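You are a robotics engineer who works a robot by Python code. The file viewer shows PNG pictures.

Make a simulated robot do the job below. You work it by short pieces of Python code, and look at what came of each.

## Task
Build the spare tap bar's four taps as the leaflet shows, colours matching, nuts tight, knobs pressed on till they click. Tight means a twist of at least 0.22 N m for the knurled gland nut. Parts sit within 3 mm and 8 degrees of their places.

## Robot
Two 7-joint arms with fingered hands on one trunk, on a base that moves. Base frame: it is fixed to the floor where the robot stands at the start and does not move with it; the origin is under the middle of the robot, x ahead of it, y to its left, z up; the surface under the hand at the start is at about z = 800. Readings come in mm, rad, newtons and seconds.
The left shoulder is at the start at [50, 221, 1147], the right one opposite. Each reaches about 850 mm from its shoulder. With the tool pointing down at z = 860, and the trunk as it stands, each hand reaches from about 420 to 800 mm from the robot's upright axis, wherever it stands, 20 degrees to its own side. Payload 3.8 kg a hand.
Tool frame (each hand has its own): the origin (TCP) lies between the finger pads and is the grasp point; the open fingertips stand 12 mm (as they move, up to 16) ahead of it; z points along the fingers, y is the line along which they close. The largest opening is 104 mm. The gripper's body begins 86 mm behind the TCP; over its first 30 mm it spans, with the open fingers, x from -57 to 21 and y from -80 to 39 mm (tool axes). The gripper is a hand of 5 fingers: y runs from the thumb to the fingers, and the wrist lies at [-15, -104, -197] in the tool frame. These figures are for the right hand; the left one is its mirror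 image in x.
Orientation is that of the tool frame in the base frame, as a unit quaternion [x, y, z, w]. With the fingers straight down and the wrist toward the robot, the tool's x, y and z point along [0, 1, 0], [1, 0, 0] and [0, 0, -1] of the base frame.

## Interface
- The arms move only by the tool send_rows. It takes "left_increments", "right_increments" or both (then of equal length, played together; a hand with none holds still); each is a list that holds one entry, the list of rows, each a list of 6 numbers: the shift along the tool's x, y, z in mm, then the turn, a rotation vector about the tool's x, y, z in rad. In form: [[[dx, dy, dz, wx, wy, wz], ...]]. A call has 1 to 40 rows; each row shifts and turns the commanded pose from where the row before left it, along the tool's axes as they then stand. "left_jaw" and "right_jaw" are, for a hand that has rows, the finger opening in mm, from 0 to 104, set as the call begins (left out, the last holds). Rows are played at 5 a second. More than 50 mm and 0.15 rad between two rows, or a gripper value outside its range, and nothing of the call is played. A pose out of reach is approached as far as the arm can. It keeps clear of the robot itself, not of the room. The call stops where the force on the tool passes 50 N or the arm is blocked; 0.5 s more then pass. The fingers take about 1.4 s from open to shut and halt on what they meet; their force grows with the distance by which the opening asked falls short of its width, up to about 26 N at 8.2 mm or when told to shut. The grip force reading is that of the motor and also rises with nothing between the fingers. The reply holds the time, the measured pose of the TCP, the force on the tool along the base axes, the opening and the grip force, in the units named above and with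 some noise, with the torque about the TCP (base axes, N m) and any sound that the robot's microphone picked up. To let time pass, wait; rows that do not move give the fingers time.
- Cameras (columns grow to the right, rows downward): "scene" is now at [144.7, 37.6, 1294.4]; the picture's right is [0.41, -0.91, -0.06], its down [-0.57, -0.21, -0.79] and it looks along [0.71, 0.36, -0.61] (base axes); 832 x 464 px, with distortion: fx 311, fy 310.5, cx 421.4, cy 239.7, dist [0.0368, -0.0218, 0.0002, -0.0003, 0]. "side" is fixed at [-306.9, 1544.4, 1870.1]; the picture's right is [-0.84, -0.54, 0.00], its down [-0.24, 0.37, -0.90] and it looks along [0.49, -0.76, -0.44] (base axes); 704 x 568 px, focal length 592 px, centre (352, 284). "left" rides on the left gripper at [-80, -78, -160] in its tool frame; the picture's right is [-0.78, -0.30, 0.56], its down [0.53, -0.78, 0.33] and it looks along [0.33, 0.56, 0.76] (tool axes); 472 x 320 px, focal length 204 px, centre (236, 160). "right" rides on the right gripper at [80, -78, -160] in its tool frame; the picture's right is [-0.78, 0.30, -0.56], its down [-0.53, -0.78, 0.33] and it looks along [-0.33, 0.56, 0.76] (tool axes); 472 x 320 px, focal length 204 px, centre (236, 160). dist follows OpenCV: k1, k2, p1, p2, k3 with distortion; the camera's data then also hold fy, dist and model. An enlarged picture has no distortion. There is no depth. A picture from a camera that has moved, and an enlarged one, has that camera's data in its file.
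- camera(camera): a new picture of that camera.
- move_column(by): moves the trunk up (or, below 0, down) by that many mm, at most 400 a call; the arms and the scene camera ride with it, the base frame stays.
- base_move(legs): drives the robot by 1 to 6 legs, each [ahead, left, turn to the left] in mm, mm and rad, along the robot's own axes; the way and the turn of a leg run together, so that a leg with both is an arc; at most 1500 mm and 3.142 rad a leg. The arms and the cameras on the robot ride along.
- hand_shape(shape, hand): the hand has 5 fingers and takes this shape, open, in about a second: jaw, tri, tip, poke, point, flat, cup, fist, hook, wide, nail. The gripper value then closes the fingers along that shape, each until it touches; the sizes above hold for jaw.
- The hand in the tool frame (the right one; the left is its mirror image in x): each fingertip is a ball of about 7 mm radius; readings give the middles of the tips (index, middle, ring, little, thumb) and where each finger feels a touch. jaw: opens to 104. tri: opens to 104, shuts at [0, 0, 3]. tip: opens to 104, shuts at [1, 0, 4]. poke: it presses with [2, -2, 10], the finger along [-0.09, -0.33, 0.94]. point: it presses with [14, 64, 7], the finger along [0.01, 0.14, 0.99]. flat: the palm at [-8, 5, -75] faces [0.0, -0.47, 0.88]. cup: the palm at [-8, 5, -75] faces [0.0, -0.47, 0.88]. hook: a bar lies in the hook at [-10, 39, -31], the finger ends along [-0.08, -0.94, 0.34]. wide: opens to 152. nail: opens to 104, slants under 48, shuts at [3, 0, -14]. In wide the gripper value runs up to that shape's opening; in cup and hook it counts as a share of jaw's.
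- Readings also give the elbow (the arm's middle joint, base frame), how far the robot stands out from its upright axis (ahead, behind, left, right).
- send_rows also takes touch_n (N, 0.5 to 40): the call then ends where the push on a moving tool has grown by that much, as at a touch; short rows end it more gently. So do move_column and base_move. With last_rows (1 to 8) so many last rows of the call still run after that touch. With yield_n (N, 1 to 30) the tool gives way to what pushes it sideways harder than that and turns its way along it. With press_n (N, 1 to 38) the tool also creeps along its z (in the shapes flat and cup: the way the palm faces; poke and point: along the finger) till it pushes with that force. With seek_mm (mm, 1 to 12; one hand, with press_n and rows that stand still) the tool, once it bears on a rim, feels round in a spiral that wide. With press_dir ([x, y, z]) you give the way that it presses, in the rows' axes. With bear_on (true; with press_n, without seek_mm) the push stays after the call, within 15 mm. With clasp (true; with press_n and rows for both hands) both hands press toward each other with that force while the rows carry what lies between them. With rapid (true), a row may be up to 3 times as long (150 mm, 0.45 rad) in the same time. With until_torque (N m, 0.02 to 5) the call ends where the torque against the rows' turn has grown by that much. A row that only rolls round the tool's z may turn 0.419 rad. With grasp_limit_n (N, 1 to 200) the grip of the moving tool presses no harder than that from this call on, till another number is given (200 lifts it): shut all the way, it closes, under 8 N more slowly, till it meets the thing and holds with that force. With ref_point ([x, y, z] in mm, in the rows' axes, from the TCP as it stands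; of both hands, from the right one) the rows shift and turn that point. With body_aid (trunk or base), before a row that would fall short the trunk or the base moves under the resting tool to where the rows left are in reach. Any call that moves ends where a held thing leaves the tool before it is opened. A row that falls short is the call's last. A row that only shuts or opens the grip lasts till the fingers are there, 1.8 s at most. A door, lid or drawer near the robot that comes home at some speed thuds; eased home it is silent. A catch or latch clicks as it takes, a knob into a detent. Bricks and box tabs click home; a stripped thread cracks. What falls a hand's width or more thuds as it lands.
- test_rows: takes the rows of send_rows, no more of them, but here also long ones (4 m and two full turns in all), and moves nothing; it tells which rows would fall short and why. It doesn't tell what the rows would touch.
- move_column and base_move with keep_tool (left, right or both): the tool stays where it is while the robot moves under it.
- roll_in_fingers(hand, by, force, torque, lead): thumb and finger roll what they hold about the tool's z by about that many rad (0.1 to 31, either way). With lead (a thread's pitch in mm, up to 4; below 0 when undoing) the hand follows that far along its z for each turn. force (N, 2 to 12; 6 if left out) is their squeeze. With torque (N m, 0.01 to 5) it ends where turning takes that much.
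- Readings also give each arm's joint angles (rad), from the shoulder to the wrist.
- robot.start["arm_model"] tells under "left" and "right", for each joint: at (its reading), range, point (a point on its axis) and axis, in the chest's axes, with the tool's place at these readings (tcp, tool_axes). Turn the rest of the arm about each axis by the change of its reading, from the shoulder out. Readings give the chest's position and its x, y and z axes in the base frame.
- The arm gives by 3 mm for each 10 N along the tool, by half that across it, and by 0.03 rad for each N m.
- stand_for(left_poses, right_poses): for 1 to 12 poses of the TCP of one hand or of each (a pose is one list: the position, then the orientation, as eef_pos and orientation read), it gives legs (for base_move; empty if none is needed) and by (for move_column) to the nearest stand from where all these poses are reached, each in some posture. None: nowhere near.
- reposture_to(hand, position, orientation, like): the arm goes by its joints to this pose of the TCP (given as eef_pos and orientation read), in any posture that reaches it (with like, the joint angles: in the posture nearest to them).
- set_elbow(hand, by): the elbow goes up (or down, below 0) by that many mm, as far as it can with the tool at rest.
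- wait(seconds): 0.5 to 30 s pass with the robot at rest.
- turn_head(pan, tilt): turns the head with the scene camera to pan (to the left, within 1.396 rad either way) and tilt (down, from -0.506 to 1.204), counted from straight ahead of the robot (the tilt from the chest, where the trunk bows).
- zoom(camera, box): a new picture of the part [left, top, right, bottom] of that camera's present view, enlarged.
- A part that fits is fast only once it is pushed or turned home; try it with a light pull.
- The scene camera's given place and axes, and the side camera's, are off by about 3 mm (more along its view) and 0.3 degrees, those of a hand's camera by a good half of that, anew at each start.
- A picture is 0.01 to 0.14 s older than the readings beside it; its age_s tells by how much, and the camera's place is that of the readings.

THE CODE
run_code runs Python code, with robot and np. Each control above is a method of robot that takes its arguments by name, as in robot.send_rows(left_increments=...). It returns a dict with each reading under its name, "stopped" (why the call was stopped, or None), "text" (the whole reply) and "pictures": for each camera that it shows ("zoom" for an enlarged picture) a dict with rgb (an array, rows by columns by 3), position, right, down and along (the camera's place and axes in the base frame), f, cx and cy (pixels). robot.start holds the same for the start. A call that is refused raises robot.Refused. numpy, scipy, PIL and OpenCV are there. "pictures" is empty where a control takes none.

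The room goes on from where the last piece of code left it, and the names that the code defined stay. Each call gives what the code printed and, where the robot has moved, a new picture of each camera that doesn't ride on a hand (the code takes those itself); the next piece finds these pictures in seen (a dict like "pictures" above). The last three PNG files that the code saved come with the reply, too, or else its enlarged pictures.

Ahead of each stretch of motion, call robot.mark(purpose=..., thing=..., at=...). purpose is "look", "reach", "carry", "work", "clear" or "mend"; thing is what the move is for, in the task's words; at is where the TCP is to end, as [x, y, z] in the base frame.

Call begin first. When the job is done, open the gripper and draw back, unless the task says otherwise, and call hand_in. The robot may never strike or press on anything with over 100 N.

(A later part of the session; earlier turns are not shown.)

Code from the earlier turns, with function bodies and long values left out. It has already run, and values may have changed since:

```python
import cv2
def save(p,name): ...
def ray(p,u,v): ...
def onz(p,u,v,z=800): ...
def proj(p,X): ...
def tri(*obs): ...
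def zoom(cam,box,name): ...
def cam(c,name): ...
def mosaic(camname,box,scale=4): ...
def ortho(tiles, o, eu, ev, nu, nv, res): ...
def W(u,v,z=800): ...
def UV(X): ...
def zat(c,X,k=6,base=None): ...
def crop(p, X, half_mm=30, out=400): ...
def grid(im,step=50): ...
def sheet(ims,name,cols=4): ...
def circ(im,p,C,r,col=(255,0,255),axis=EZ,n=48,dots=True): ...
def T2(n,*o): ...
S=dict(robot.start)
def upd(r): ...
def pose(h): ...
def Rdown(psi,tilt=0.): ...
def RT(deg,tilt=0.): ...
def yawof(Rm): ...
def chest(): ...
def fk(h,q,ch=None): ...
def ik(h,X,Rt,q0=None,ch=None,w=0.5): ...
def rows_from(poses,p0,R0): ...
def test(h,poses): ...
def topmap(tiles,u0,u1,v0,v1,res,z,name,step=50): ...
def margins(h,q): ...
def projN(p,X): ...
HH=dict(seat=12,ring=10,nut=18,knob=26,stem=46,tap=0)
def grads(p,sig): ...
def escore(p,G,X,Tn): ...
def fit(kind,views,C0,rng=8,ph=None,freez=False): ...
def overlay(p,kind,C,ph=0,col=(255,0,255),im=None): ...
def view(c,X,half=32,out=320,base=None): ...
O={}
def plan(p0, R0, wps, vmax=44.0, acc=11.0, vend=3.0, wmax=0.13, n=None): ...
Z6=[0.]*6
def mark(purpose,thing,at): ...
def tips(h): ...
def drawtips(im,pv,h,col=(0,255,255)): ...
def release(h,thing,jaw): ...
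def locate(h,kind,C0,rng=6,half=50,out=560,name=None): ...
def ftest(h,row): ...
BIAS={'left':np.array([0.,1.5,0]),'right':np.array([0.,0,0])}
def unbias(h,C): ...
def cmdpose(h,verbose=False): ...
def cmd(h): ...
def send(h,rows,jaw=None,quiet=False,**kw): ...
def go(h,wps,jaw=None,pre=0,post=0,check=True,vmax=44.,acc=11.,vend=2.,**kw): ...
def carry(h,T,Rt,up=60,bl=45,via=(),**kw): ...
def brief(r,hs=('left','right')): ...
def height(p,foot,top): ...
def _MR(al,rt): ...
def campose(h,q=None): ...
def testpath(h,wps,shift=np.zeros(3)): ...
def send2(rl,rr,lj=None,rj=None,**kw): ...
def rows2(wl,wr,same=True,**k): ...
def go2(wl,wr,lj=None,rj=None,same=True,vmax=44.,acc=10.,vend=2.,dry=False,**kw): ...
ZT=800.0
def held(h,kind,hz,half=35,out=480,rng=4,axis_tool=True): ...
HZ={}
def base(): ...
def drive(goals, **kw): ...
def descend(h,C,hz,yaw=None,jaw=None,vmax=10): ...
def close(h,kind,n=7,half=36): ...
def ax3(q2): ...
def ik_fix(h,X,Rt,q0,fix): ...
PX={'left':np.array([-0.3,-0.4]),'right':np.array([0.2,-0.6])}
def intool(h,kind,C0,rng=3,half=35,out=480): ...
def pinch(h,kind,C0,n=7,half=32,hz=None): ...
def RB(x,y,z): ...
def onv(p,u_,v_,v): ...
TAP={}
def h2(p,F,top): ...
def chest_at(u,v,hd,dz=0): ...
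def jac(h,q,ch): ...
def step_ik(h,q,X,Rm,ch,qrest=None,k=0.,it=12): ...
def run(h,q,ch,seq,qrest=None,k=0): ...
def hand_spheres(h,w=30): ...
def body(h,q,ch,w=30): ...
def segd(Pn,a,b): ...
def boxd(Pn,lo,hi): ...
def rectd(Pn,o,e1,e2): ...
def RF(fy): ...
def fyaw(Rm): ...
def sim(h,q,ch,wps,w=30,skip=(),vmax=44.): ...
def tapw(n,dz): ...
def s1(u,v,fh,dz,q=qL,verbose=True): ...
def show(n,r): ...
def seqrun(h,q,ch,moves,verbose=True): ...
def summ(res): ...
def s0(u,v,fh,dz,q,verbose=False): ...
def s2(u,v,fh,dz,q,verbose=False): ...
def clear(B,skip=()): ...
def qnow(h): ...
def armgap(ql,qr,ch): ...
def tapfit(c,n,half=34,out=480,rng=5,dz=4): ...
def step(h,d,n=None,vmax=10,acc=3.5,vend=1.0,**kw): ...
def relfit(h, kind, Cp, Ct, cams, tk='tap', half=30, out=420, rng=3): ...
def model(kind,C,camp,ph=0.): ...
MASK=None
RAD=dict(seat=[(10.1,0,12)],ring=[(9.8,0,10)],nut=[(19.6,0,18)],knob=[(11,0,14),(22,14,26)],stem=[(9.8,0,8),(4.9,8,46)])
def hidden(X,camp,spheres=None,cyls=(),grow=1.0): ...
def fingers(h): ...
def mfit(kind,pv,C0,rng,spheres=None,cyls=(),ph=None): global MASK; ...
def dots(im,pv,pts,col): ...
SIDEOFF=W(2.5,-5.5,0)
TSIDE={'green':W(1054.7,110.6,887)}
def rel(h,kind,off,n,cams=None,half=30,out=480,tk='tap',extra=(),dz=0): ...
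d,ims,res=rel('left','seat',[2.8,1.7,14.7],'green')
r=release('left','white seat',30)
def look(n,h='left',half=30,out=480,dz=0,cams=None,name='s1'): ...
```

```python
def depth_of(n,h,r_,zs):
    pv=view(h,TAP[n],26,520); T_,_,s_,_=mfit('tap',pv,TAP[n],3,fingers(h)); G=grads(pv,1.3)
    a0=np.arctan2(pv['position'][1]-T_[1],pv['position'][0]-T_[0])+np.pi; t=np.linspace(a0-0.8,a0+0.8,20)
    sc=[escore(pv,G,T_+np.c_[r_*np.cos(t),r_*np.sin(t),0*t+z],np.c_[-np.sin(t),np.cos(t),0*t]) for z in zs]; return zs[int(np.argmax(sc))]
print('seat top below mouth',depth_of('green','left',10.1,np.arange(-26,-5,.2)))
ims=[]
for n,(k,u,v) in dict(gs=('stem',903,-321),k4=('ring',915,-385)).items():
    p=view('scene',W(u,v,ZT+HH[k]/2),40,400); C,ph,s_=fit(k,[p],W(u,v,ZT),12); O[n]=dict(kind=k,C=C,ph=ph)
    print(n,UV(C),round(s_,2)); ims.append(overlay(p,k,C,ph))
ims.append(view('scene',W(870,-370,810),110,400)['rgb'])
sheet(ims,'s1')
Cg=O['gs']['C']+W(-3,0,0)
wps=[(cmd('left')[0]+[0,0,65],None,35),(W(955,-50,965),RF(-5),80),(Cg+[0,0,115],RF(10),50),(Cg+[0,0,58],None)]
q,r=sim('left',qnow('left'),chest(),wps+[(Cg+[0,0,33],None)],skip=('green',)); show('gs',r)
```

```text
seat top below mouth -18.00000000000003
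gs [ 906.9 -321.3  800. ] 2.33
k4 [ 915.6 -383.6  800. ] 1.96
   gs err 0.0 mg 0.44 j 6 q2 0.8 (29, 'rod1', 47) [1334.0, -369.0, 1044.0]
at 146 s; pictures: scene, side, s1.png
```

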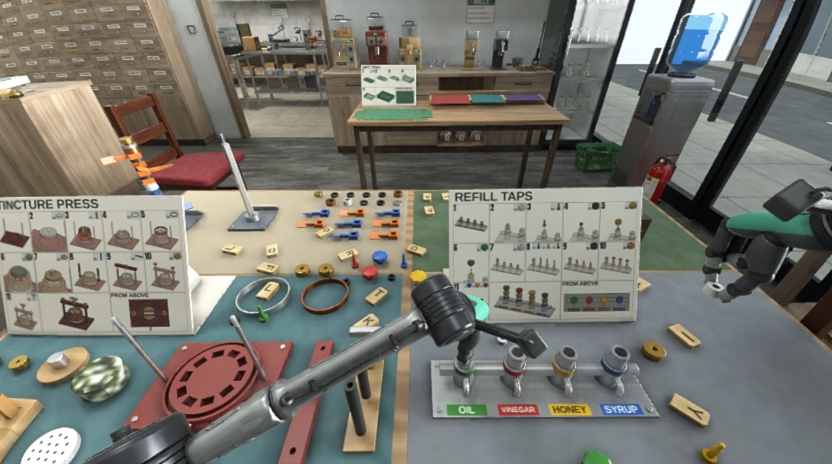

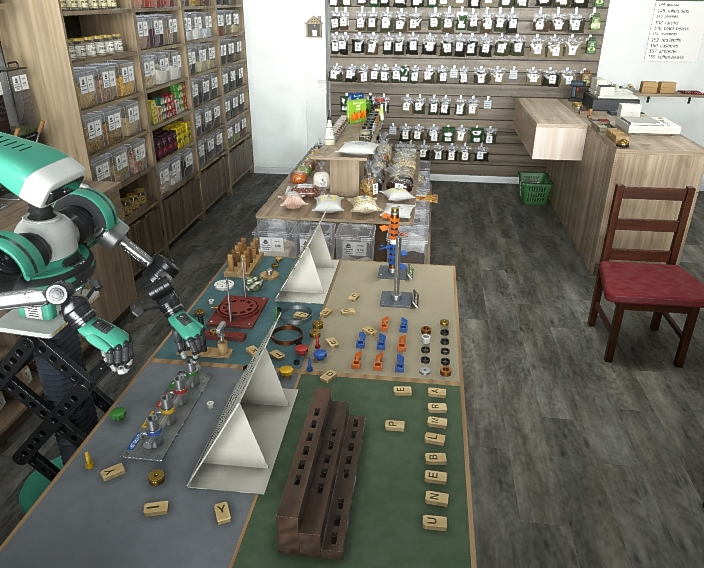

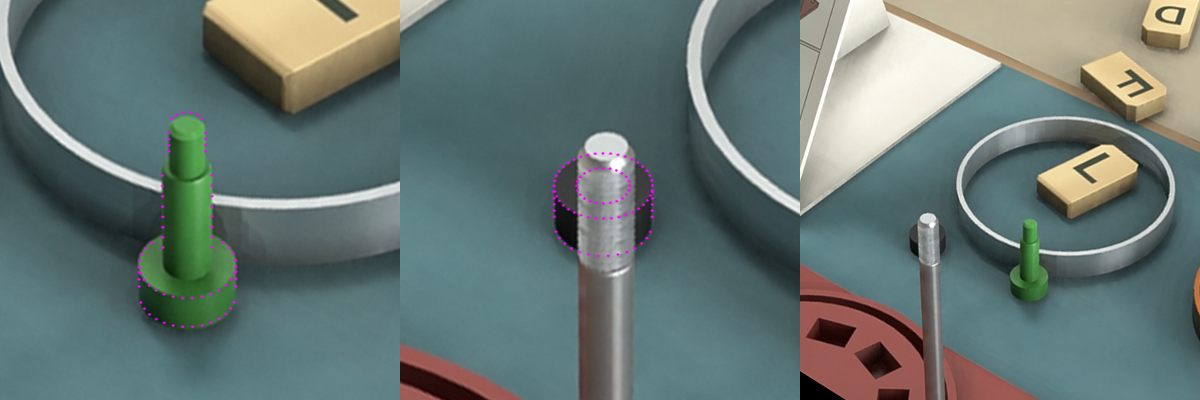

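```python
def safe(h,wps,skip=(),w=30,minc=5,tail=()):
    q,r=sim(h,qnow(h),chest(),list(wps)+list(tail),skip=skip,w=w); show('sim',r)
    if r['err']>0.5 or r['cl'][0]<minc or r['mg']<0.04: raise RuntimeError('path not good')
    return q
mark('reach','green stem',Cg+[0,0,33])
go('left',wps,acc=8)
print(S['left_joint angles'],UV(S['left_elbow']))
Ck,ph,im=locate('left','stem',Cg,name='gs',half=35)
if np.linalg.norm(Ck-Cg)<6.5:
    descend('left',Ck,33.0)
    t,C1,im1,s_=intool('left','stem',Ck); print(t,s_)
    sheet([cv2.resize(im,(480,480)),im1],'s1')
else: sheet([im],'s1')
```

```text
t149.6 left [ 903.7 -321.4  859.2] err [-0.1 -0.2  1.2] yaw -170.0 tilt 0.1 F [-0.3, -0.2, 0.2] w 26.6 g 0.1 stop None
[0.646, 0.77, -0.52, 1.401, 0.614, -1.058, 0.475] [1333.7 -370.2 1049.8]
seen stem [ 901.3 -322.9  800. ] phase -24.1 score 1.7 vs guess [-2.6 -1.6]
t151.0 left [ 902.4 -322.9  832.2] err [-0.5 -0.3 -0.8] yaw -170.0 tilt 0.1 F [-0.8, -0.7, 0.1] w 26.6 g 0.1 stop None
[-2.4  2.6 33.2] 1.935166913401087
at 151 s; pictures: scene, side, s1.png
```

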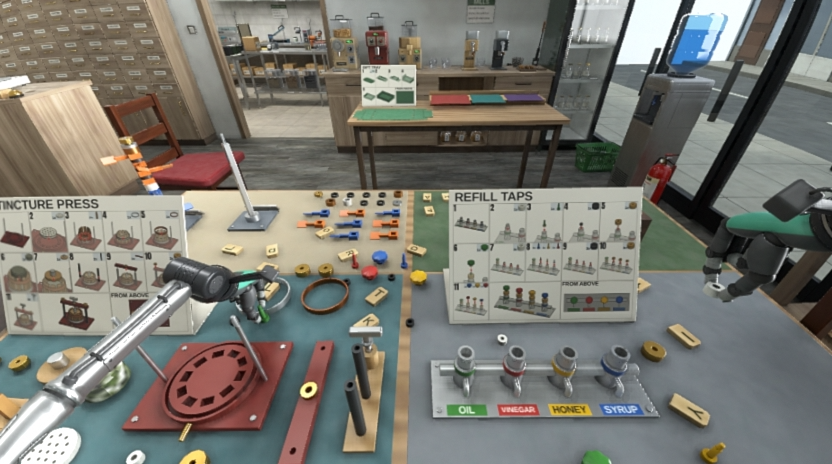

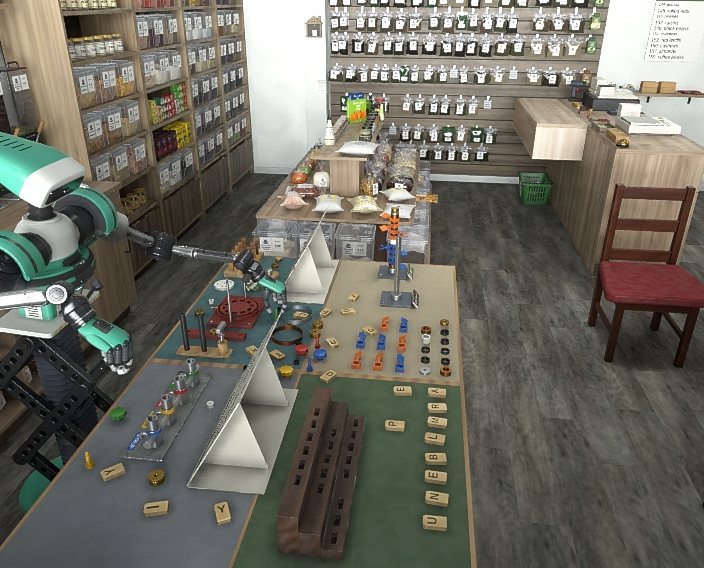

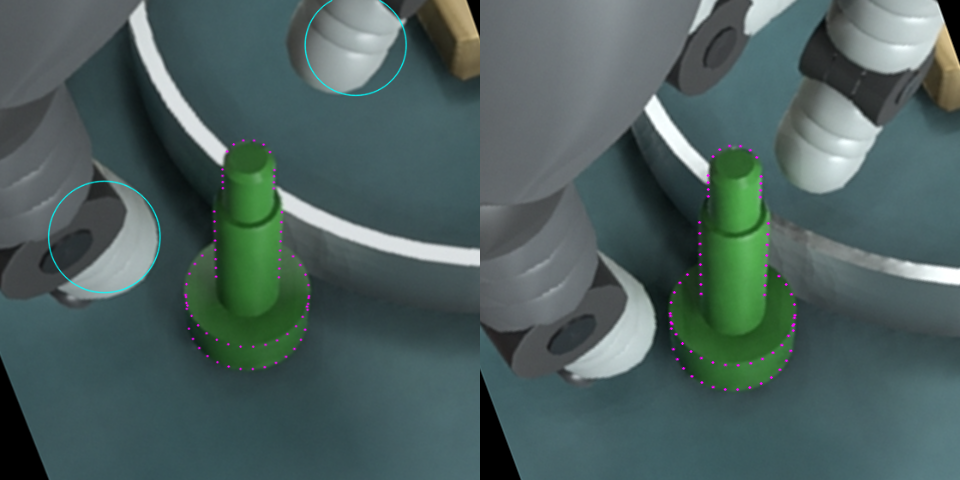

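```python
BIAS['left']=np.array([0.7,2.5,0]); PX['left']=np.array([-0.2,-0.3])
def pinch(h,kind,C0,n=7,half=32,hz=None,lead=0):
    t,C,im0,s_=intool(h,kind,C0,half=half); d=t[:2]-BIAS[h][:2]-PX[h]
    hz_now=(campose(h)[0][2]+pose(h)[0][2])/2-C0[2]
    dz=0. if hz is None else float(np.clip(hz_now-hz,-2,2))
    print('before',t,'score',round(s_,2),'corr',d,round(dz,1))
    if np.linalg.norm(d)>5: sheet([im0],'s1'); raise RuntimeError('far off')
    big=abs(d[0])>0.5 or abs(d[1])>1.0 or abs(dz)>0.7
    row=[float(d[0]),float(d[1]),dz,0,0,0]
    if np.linalg.norm(d)>2.0:
        send(h,[[x/2 for x in row]]*2,quiet=True); rows=[Z6]
    else: rows=[row]+[Z6]*5 if big else [Z6]
    send(h,rows,jaw=0,grasp_limit_n=n)
    if S[h+'_grasp_force']<0.6*n: send(h,[Z6],jaw=0,grasp_limit_n=n)
    HZ[h]=(campose(h)[0][2]+pose(h)[0][2])/2-C0[2]
    C,off,im,_=held(h,kind,HZ[h],half=half); print('tips',S[h+'_fingertips'][0],S[h+'_fingertips'][4]); return off,im0,im
off,im0,im1=pinch('left','stem',C1,6,32,hz=33)
sheet([im0,im1],'s1')
```

```text
before [-2.2  2.7 33.2] score 1.87 corr [-2.7  0.5] -0.3
t153.3 left [ 902.1 -321.1  834. ] err [ 0.2 -1.1  0.7] yaw -170.0 tilt 0.1 F [0.1, -0.2, -0.1] w 1.4 g 6.3 stop None
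held stem uvz [ 902.3 -322.   799.6] tool [ 0.9  0.1 33.5] score 1.51 touch [[-0.7, 3.0, 5.1], [1.2, -7.3, 2.9]]
tips [-2.2, 7.7, 4.8] [-0.4, -13.5, 2.6]
at 153 s; pictures: scene, side, s1.png
```

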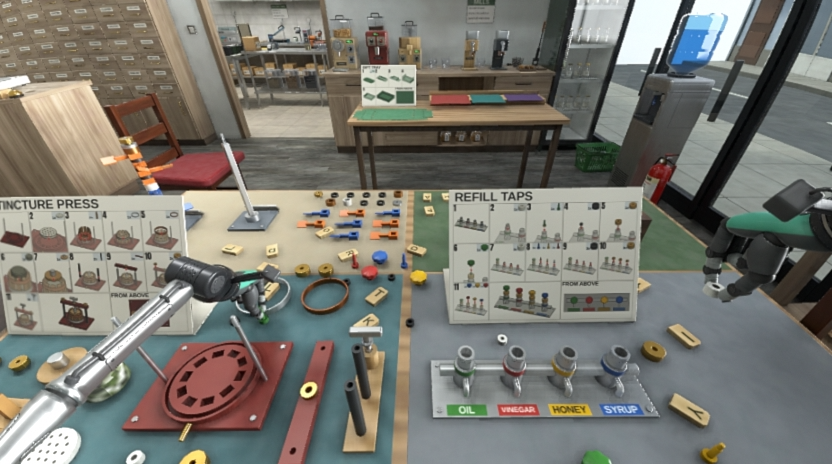

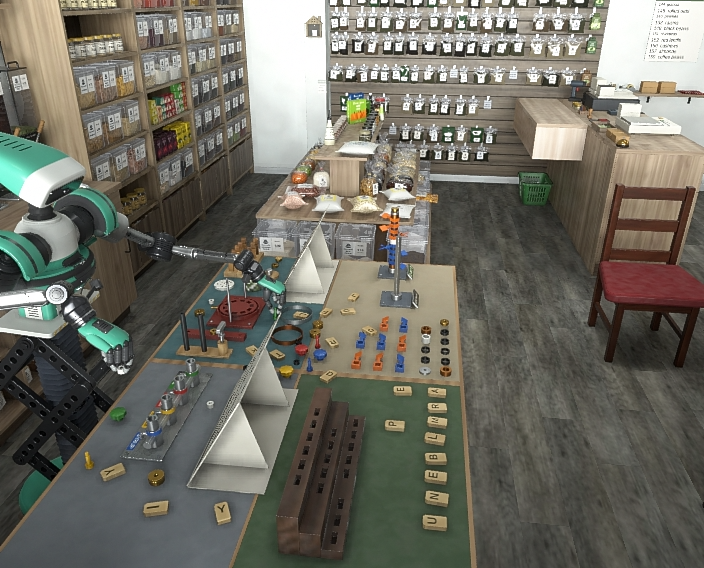

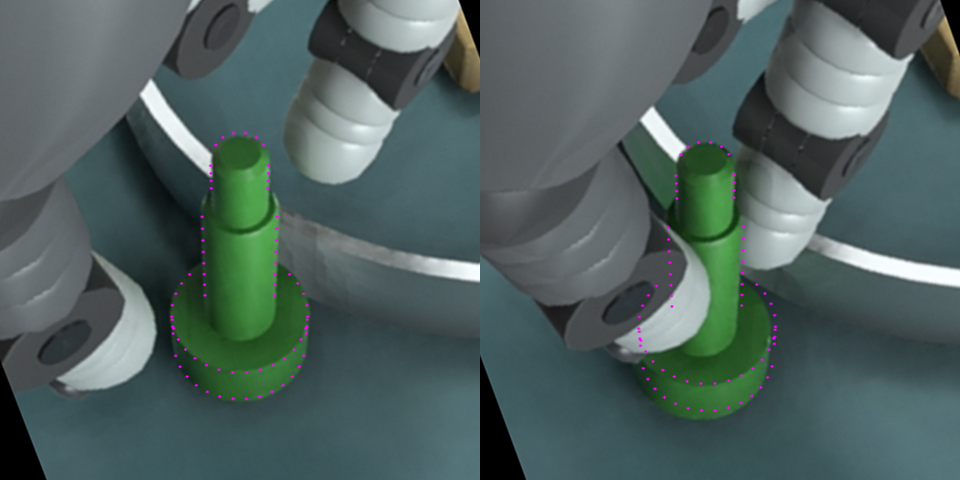

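```python
BIAS['left']=np.array([0.1,2.0,0])
_m2=model
def model(kind,C,camp,ph=0.):
    if kind=='disc':
        a0=np.arctan2(camp[1]-C[1],camp[0]-C[0]); Ps=[];Ts=[]
        for r_,z_,t in((9.8,0,np.linspace(a0-1.4,a0+1.4,24)),(9.8,8,np.linspace(a0-2.5,a0+2.5,36)),(4.9,8,np.linspace(a0-1.3,a0+1.3,12))):
            Ps.append(np.c_[r_*np.cos(t),r_*np.sin(t),0*t+z_]); Ts.append(np.c_[-np.sin(t),np.cos(t),0*t])
        for s_ in(1,-1):
            t=a0+s_*np.pi/2
            for r_,z in((9.8,np.linspace(1,7,4)),(4.9,np.linspace(10,16,4))):
                Ps.append(np.c_[0*z+r_*np.cos(t),0*z+r_*np.sin(t),z]); Ts.append(np.tile([0,0,1.],(len(z),1)))
        X,Tn=np.vstack(Ps)+C,np.vstack(Ts)
        return (X[MASK],Tn[MASK]) if MASK is not None and len(MASK)==len(X) else (X,Tn)
    return _m2(kind,C,camp,ph)
HH['disc']=8; RAD['disc']=RAD['stem']
def inhand(h,kind,hz,half=30,out=480,rng=4):
    q=robot.camera(camera=h)['pictures'][h]; p,Rm=campose(h,q); C0=p+Rm.apply([BIAS[h][0],BIAS[h][1]-1,hz])
    pv=view(h,C0+[0,0,HH[kind]/2+6],half,out,base=q); C,ph,s_,pts=mfit(kind,pv,C0,rng,fingers(h))
    off=Rm.inv().apply(C-p); off[2]=hz; print('in hand',kind,off,round(s_,2)); return off,dots(pv['rgb'].copy(),pv,pts,(255,0,255))
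TAP['green']=W(1049.3,119.7,887)
off,im=inhand('left','disc',HZ['left'])
Rt=RF(-25); T=TAP['green']-Rt.apply(off)+[0,0,5]; p=cmd('left')[0]
wps=[(p+[0,0,105],None,55),(W(950,-55,985),RF(-5),80),(T+[0,0,55],Rt,35),(T,None)]
safe('left',wps,('green',)); mark('carry','green stem',T-[0,0,22])
go('left',wps,acc=7,vend=1.2)
off,im2=inhand('left','disc',HZ['left'])
d,ims,res=rel('left','disc',off,'green'); sheet([im]+ims,'s1')
```

```text
in hand disc [ 1.1 -0.7 33.5] 1.64
   sim err 0.0 mg 0.41 j 6 q2 0.79 (39, 'rod1', 47) [1267.0, -220.0, 1017.0]
t157.8 left [1048.1  120.3  926.2] err [-1.1 -0.6  0.7] yaw 155.0 tilt 0.2 F [-0.5, -0.6, -0.3] w 1.0 g 6.1 stop None
in hand disc [-0.2 -1.3 33.5] 2.0
   left tap [1049.2  118.8  887. ] rel [ 0.5 -0.2  4.5] tool [ 0.  -0.5 -4.5] scores 2.29 1.89
   side tap [1054.7  110.6  887. ] rel [ 2.  -2.6  4.5] tool [ 1.5 -2.9 -4.5] scores 0 1.86
rel uvz [ 1.1 -0.1  6. ] tool [-0.4 -1.  -6. ] miss 0.33
at 158 s; pictures: scene, side, s1.png
```

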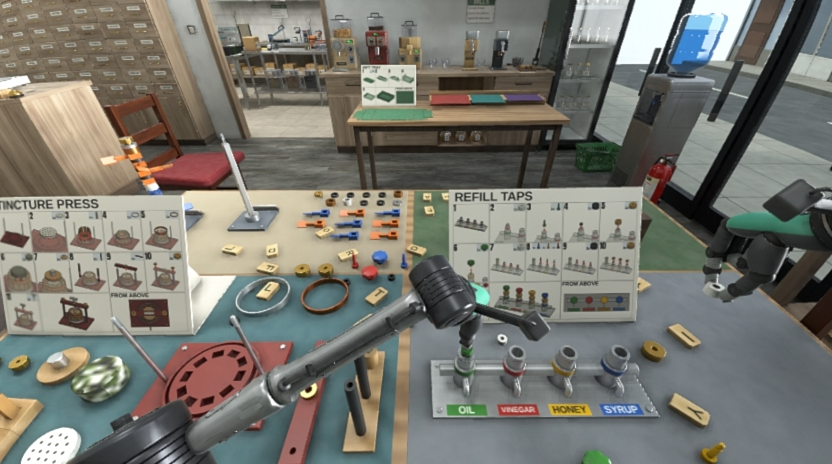

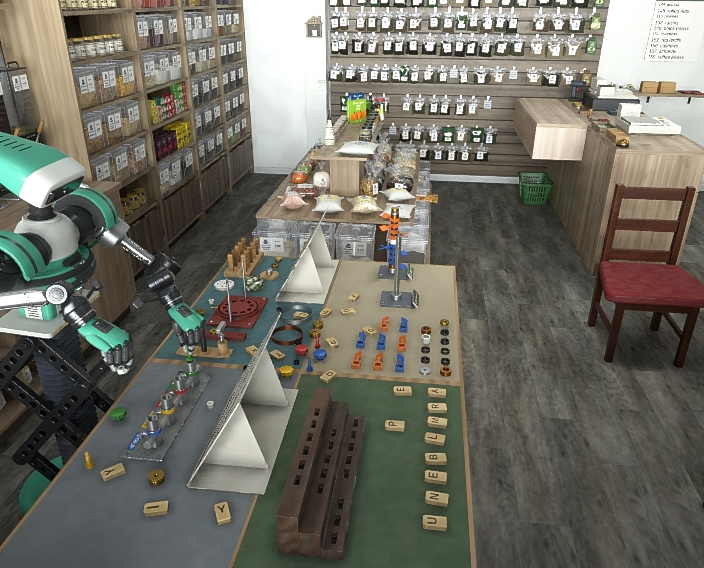

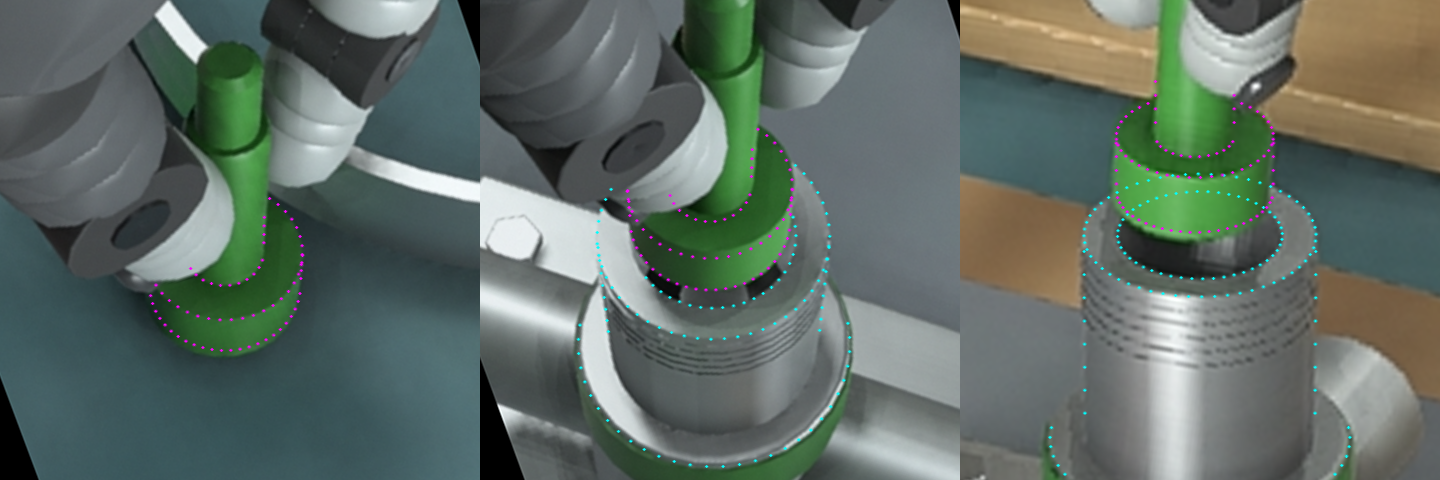

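```python
def insert(h,d,depth,touch=3.0,rate=3.0,gap_rows=None):
    # d: present offset in the tool frame (z below 0 = above the mouth)
    g=-d[2]; rows=[[-d[0]*0.6,-d[1]*0.6,max(g-2.5,0)*0.45,0,0,0],[-d[0]*0.4,-d[1]*0.4,max(g-2.5,0)*0.55,0,0,0]]
    rem=min(g,2.5)+depth; zs=[1.0,1.2,1.2,1.5]
    while sum(zs)<rem: zs.append(rate)
    out=[];tot=0
    for z in zs:
        z=min(z,rem-tot)
        if z<=0: break
        out.append([0,0,z,0,0,0]); tot+=z
    rows=[[float(x) for x in r_] for r_ in rows+out]
    z0=pose(h)[0][2]; r=send(h,rows,touch_n=touch); print('   went down',round(z0-pose(h)[0][2],1),'of',round(g+depth,1)); return r
insert('left',d+[-0.1,-0.2,0],19.5)
look('green',dz=5);
```

```text
t160.9 left [1047.7  120.8  904. ] err  yaw 155.0 tilt 0.2 F [-0.4, -0.3, 2.5] w 1.0 g 6.0 stop stopped in row 12 (left hand): the force on the tool changed by as much as was asked; the commanded pose now lies on the row's line, as far along as the tool got
    stopped in row 12 (left hand): the force on the tool changed by as much as was asked; the commanded pose now lies on the row's line, as far along as the tool got
   went down 22.2 of 25.5
at 161 s; pictures: scene, side, s1.png
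```

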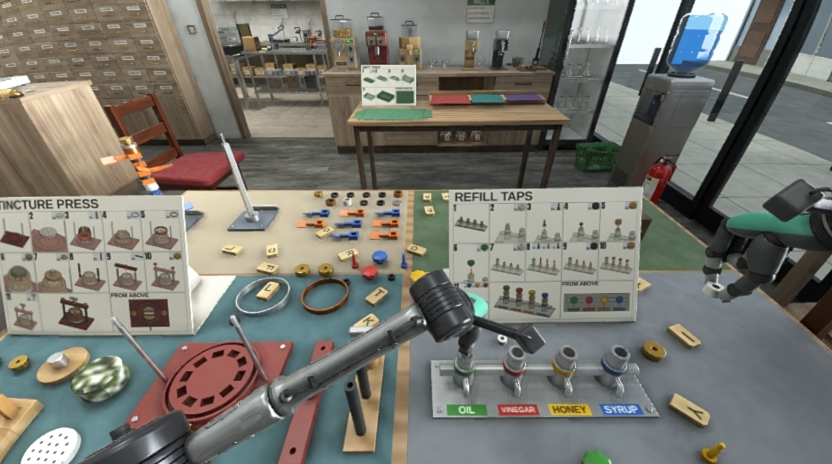

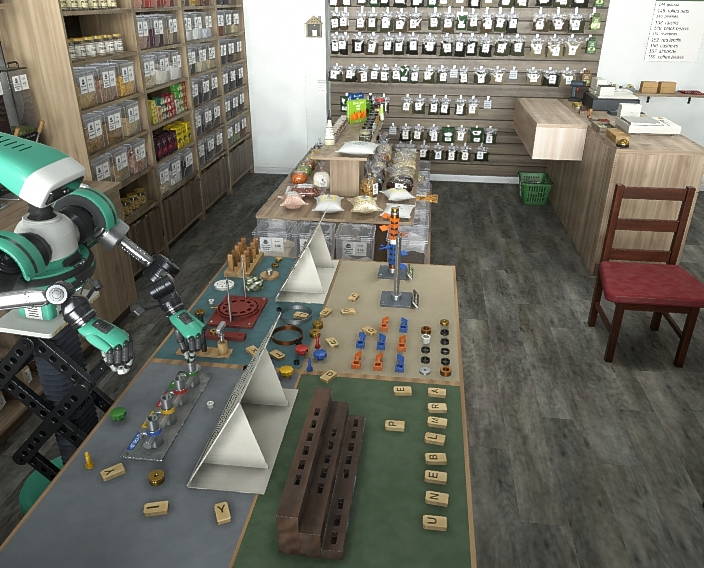

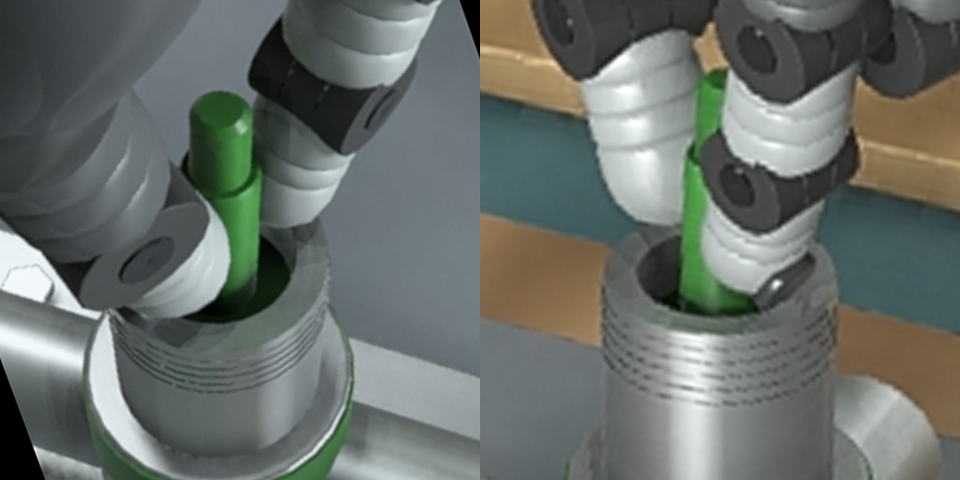

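```python
release('left','green stem',33)
ims=look('green',dz=5)
Ck4=W(912,-385,ZT); p=cmd('left')[0]
wps=[(p+[0,0,62],None,30),(W(950,-55,968),RF(10),80),(Ck4+[0,0,100],RF(55),55),(Ck4+[0,0,30],None)]
safe('left',wps,('green',),w=33,tail=[(Ck4+[0,0,12],None)]); mark('reach','black ring',Ck4+[0,0,12])
go('left',wps,acc=8)
Ck,ph,im=locate('left','ring',Ck4,name='k4',half=45,out=480)
pv=view('side',TSIDE['green']+[0,0,8],30,480); Cs,_,s_=fit('stem',[pv],TSIDE['green']-[0,0,18],0.5)
im2=overlay(pv,'stem',TSIDE['green']-[0,0,18])
sheet([ims[0],im2,im],'s1')
```

```text
sim err 0.0 mg 0.36 j 6 q2 0.69 (19, 'leaf2', 12) [1311.0, -340.0, 1036.0]
t167.4 left [ 911.8 -384.   828.1] err [-0.2  1.  -1.9] yaw -125.1 tilt 0.2 F [0.1, -0.6, -0.8] w 32.6 g 0.0 stop None
seen ring [ 907.9 -386.2  800. ] phase -25.8 score 2.16 vs guess [-4.1 -1.2]
at 167 s; pictures: scene, side, s1.png
```

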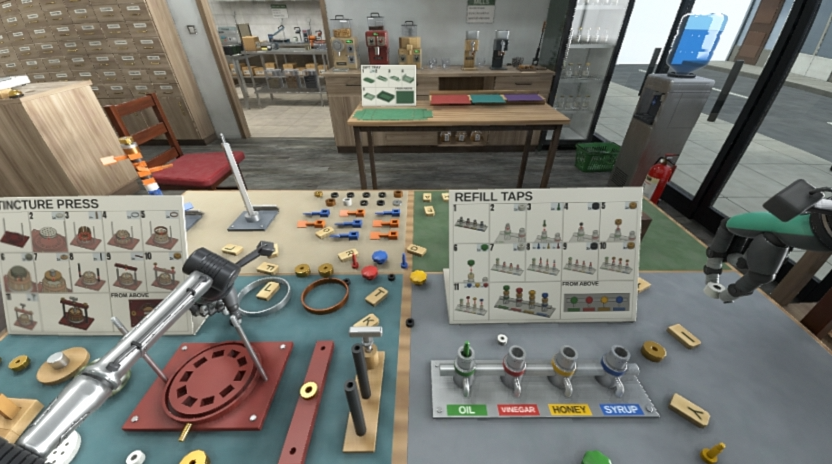

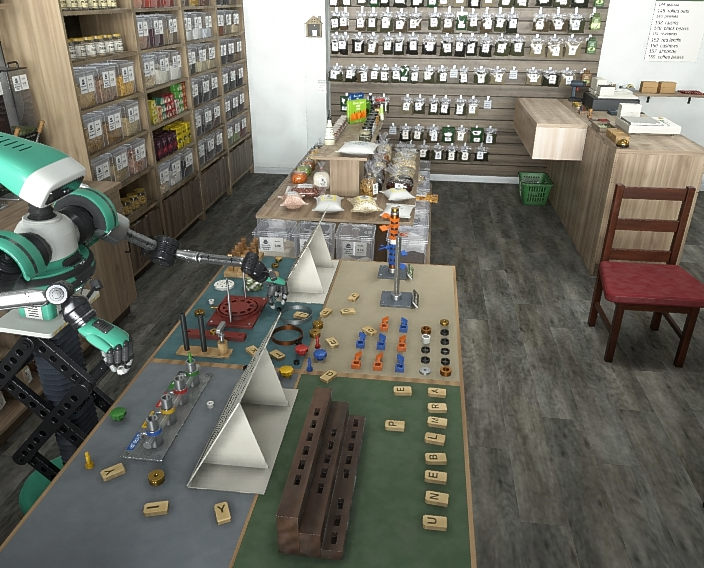

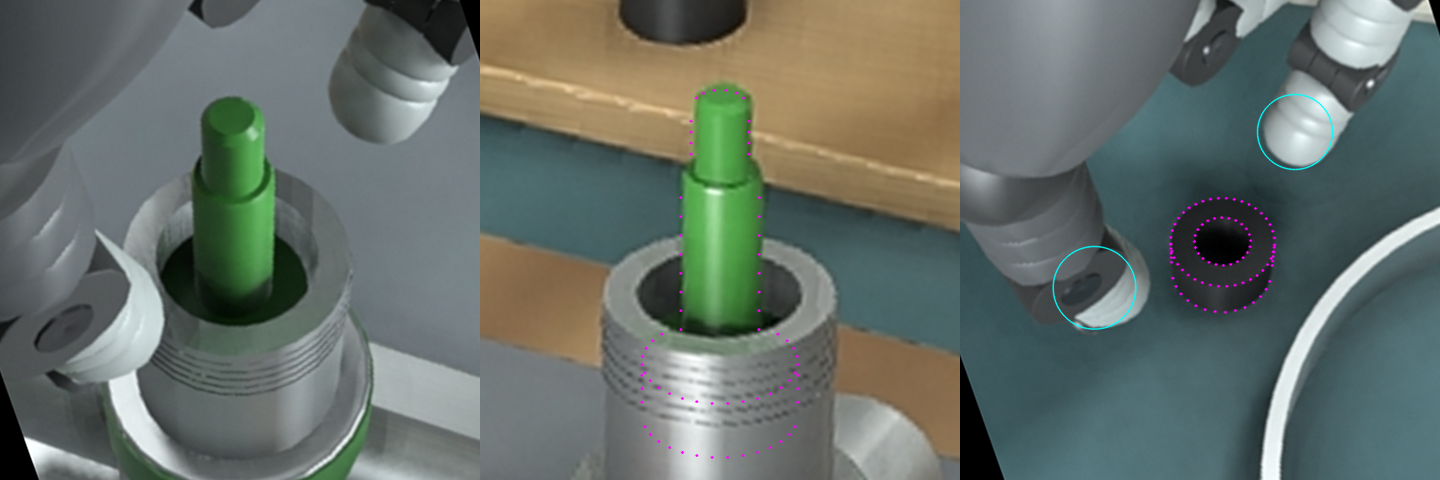

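```python
descend('left',Ck,13.3,vmax=8)
t,C1,im1,s_=intool('left','ring',Ck)
off,im0,im1=pinch('left','ring',C1,6,28,hz=13.0)
sheet([im0,im1],'s1')
```

```text
t168.8 left [ 908.3 -385.3  812.9] err [-0.7 -0.7 -0.4] yaw -125.1 tilt 0.1 F [0.5, -0.6, 0.7] w 32.5 g 0.1 stop None
before [-0.6  1.7 13.1] score 1.79 corr [-0.5  0. ] -0.0
t170.3 left [ 908.7 -385.   812.9] err [-0.2 -0.5 -0.4] yaw -125.1 tilt 0.2 F [-0.2, 1.1, 1.0] w 13.6 g 6.6 stop None
held ring uvz [ 907.9 -385.2  800.1] tool [-0.6  1.5 13. ] score 1.86 touch [[-1.1, 10.3, 5.0], [0.2, -10.3, 2.5]]
tips [-0.5, 13.3, 3.5] [0.6, -15.1, 3.5]
at 170 s; pictures: scene, side, s1.png
```

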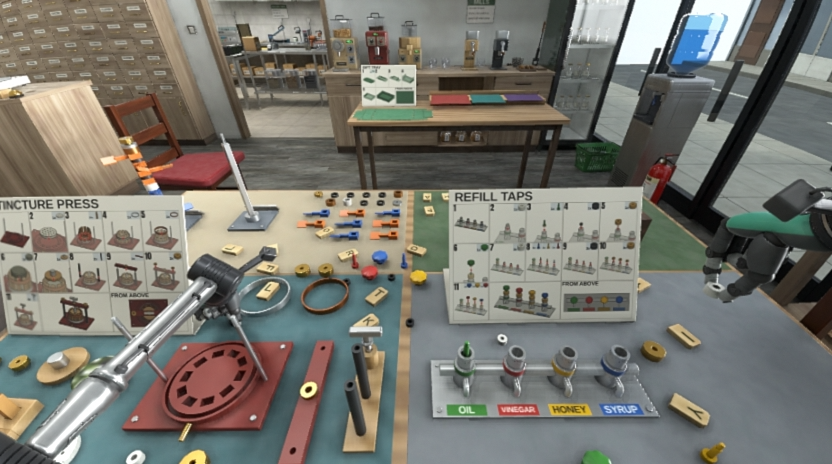

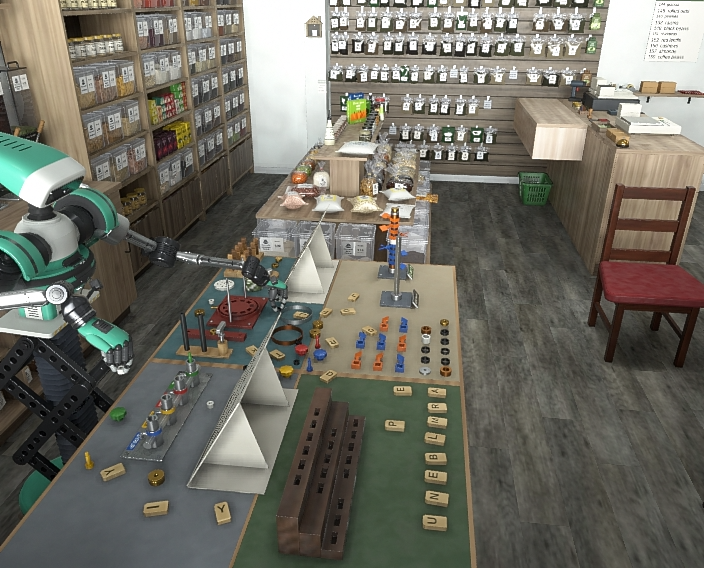

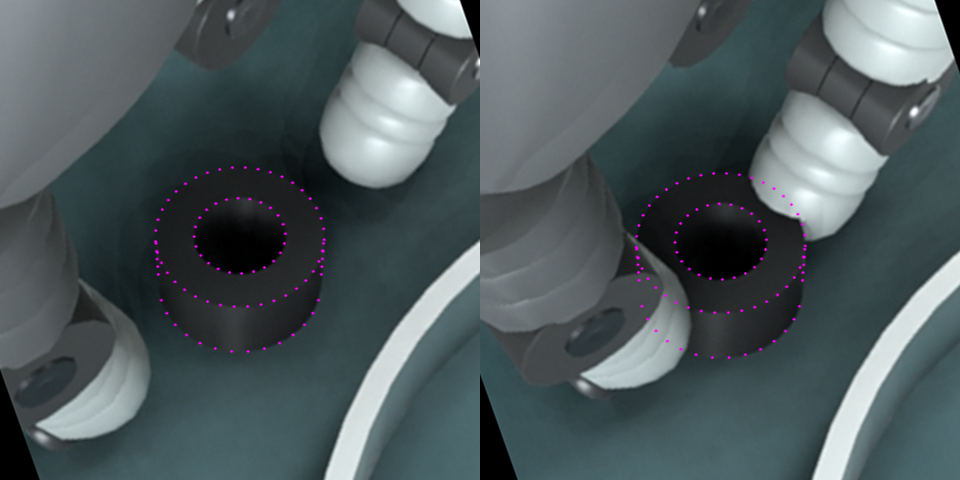

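```python
off,im=inhand('left','ring',HZ['left'])
Rt=RF(-25); T=TAP['green']-Rt.apply(off)+[0,0,33]; p=cmd('left')[0]
wps=[(p+[0,0,105],None,60),(W(950,-55,985),RF(10),80),(T+[0,0,45],Rt,30),(T,None)]
safe('left',wps,('green',),w=20); mark('carry','black ring',T-[0,0,33])
go('left',wps,acc=7,vend=1.2)
off,im2=inhand('left','ring',HZ['left'])
STEMX=[(4.9,-10,17),(3.6,17,29)]
d,ims,res=rel('left','ring',off,'green',half=40,extra=STEMX); sheet([im2]+ims,'s1')
```

```text
in hand ring [-0.6  1.5 13. ] 2.09
   sim err 0.0 mg 0.32 j 6 q2 0.67 (20, 'leaf2', 11) [1268.0, -219.0, 1016.0]
t175.2 left [1052.4  118.2  934.4] err [ 2.  -0.3  1.4] yaw 155.2 tilt 0.2 F [1.0, -0.3, 0.5] w 14.8 g 6.3 stop None
in hand ring [-1.5  2.  13. ] 2.87
   left tap [1049.2  118.5  887. ] rel [ 1.9 -0.7 34.4] tool [ -0.2  -1.9 -34.4] scores 2.95 2.85
   side tap [1054.7  110.6  887. ] rel [ 1.8 -0.5 34.4] tool [ -0.3  -1.8 -34.4] scores 0 3.05
rel uvz [ 1.8 -0.7 34.3] tool [ -0.2  -1.9 -34.3] miss 0.01
at 175 s; pictures: scene, side, s1.png
```

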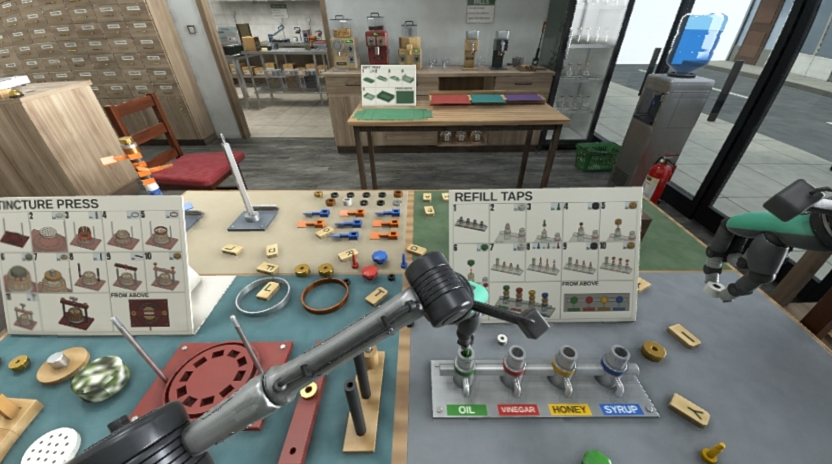

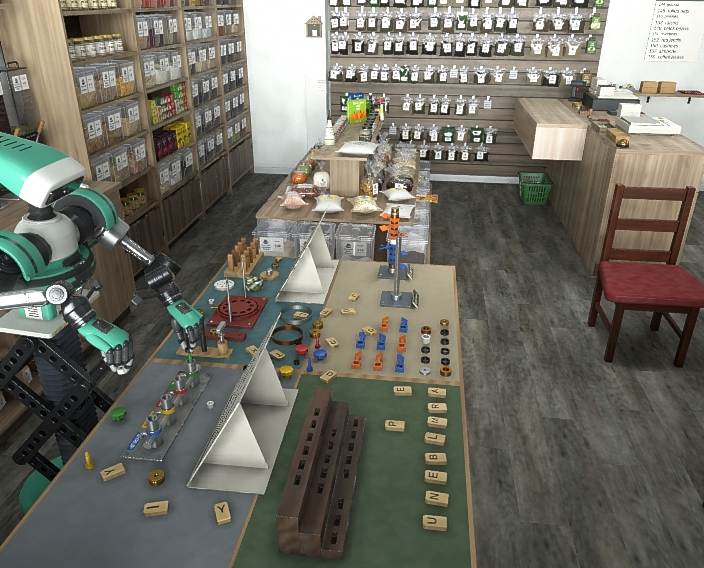

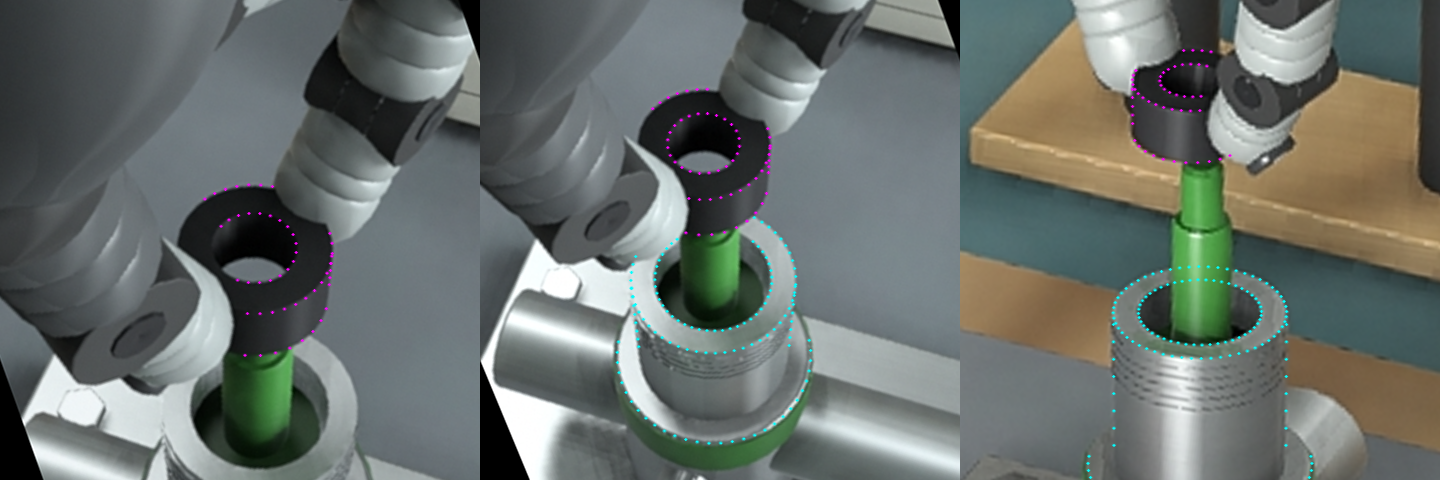

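```python
def slide(h,d,zs,touch=2.5):
    rows=[[-d[0]*0.6,-d[1]*0.6,zs[0],0,0,0],[-d[0]*0.4,-d[1]*0.4,zs[1],0,0,0]]+[[0,0,z,0,0,0] for z in zs[2:]]
    z0=pose(h)[0][2]; r=send(h,[[float(x) for x in w] for w in rows],touch_n=touch,quiet=True)
    print(f"t{S['time_s']}",UV(pose(h)[0]),'F',S[h+'_force'],'went down',round(z0-pose(h)[0][2],1),'of',round(sum(zs),1),'gap was',round(-d[2],1),'|',(r['stopped'] or '')[:22],[l for l in r['text'].split('\n') if 'sound' in l or 'heard' in l]); return r
slide('left',d+[0,-0.15,0],[1.5,2,3.5,4,3,2,2,2,3,4,3.5,2,1.5,1.5,1.5])
d,ims,res=rel('left','ring',off,'green',half=30,extra=STEMX); sheet(ims,'s1')
```

```text
t177.6 [1048.7  119.1  917.4] F [-0.2, -0.3, 2.2] went down 17.0 of 37.0 gap was 34.3 | stopped in row 9 (left []
   left tap [1049.5  119.2  887. ] rel [-1.7  1.1 16.4] tool [ -0.3   2.  -16.4] scores 2.54 2.32
   side tap [1054.7  110.6  887. ] rel [-0.1 -1.  16.4] tool [  0.9  -0.3 -16.4] scores 0 2.3
rel uvz [-1.   1.3 17.8] tool [ -0.8   1.5 -17.8] miss 0.21
at 178 s; pictures: scene, side, s1.png
```

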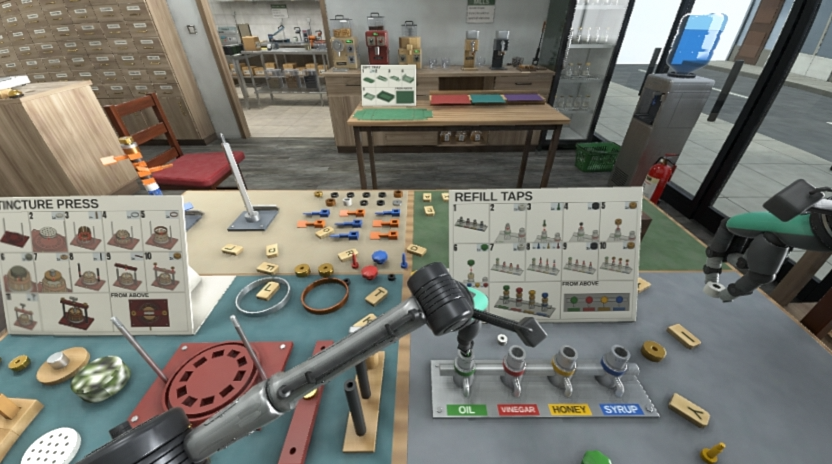

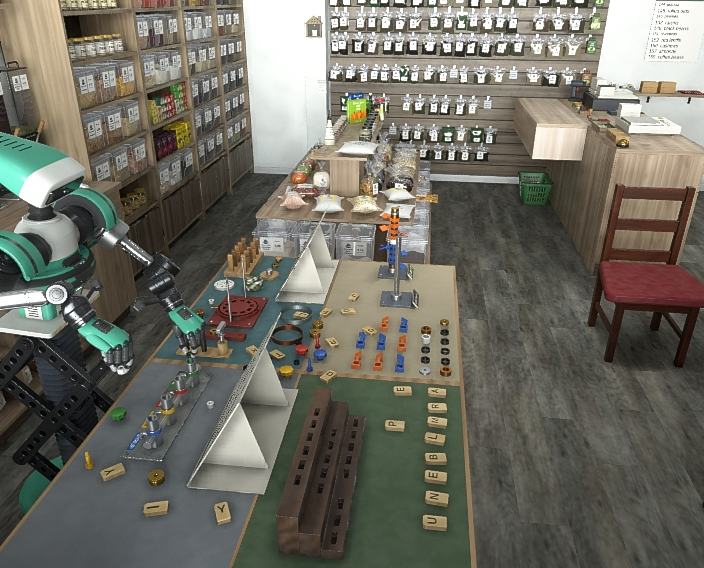

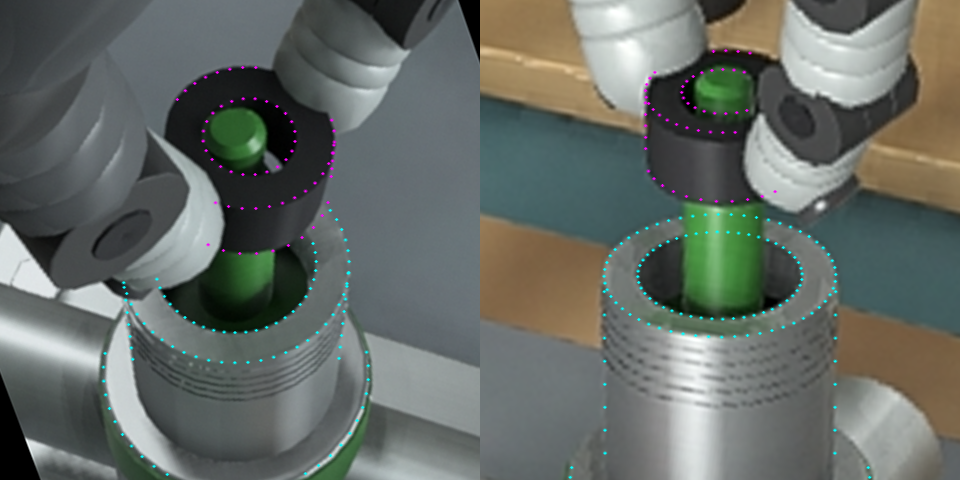

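```python
send('left',[[0.4,-0.8,-0.6,0,0,0],[0.3,-0.7,0,0,0,0]],quiet=True)
slide('left',[0,0,-18],[1,1.2,1.5,2.5,4,3.5,2,1.5,1.5,1.5,1.5],touch=3)
d,ims,res=rel('left','ring',off,'green',half=30,extra=STEMX); sheet(ims,'s1')
```

```text
t181.1 [1049.4  118.6  899.2] F [-0.5, -0.3, 1.5] went down 19.6 of 21.7 gap was 18 | stopped in row 11 (lef []
   left tap [1049.5  120.4  887. ] rel [-0.1  0.3 -1.9] tool [-0.2  0.2  1.9] scores 2.39 1.98
   side tap [1054.7  110.6  887. ] rel [ 0.5 -0.2 -1.9] tool [-0.  -0.5  1.9] scores 0 2.38
rel uvz [ 0.2  0.4 -1.5] tool [-0.4 -0.   1.5] miss 0.04
at 181 s; pictures: scene, side, s1.png
```

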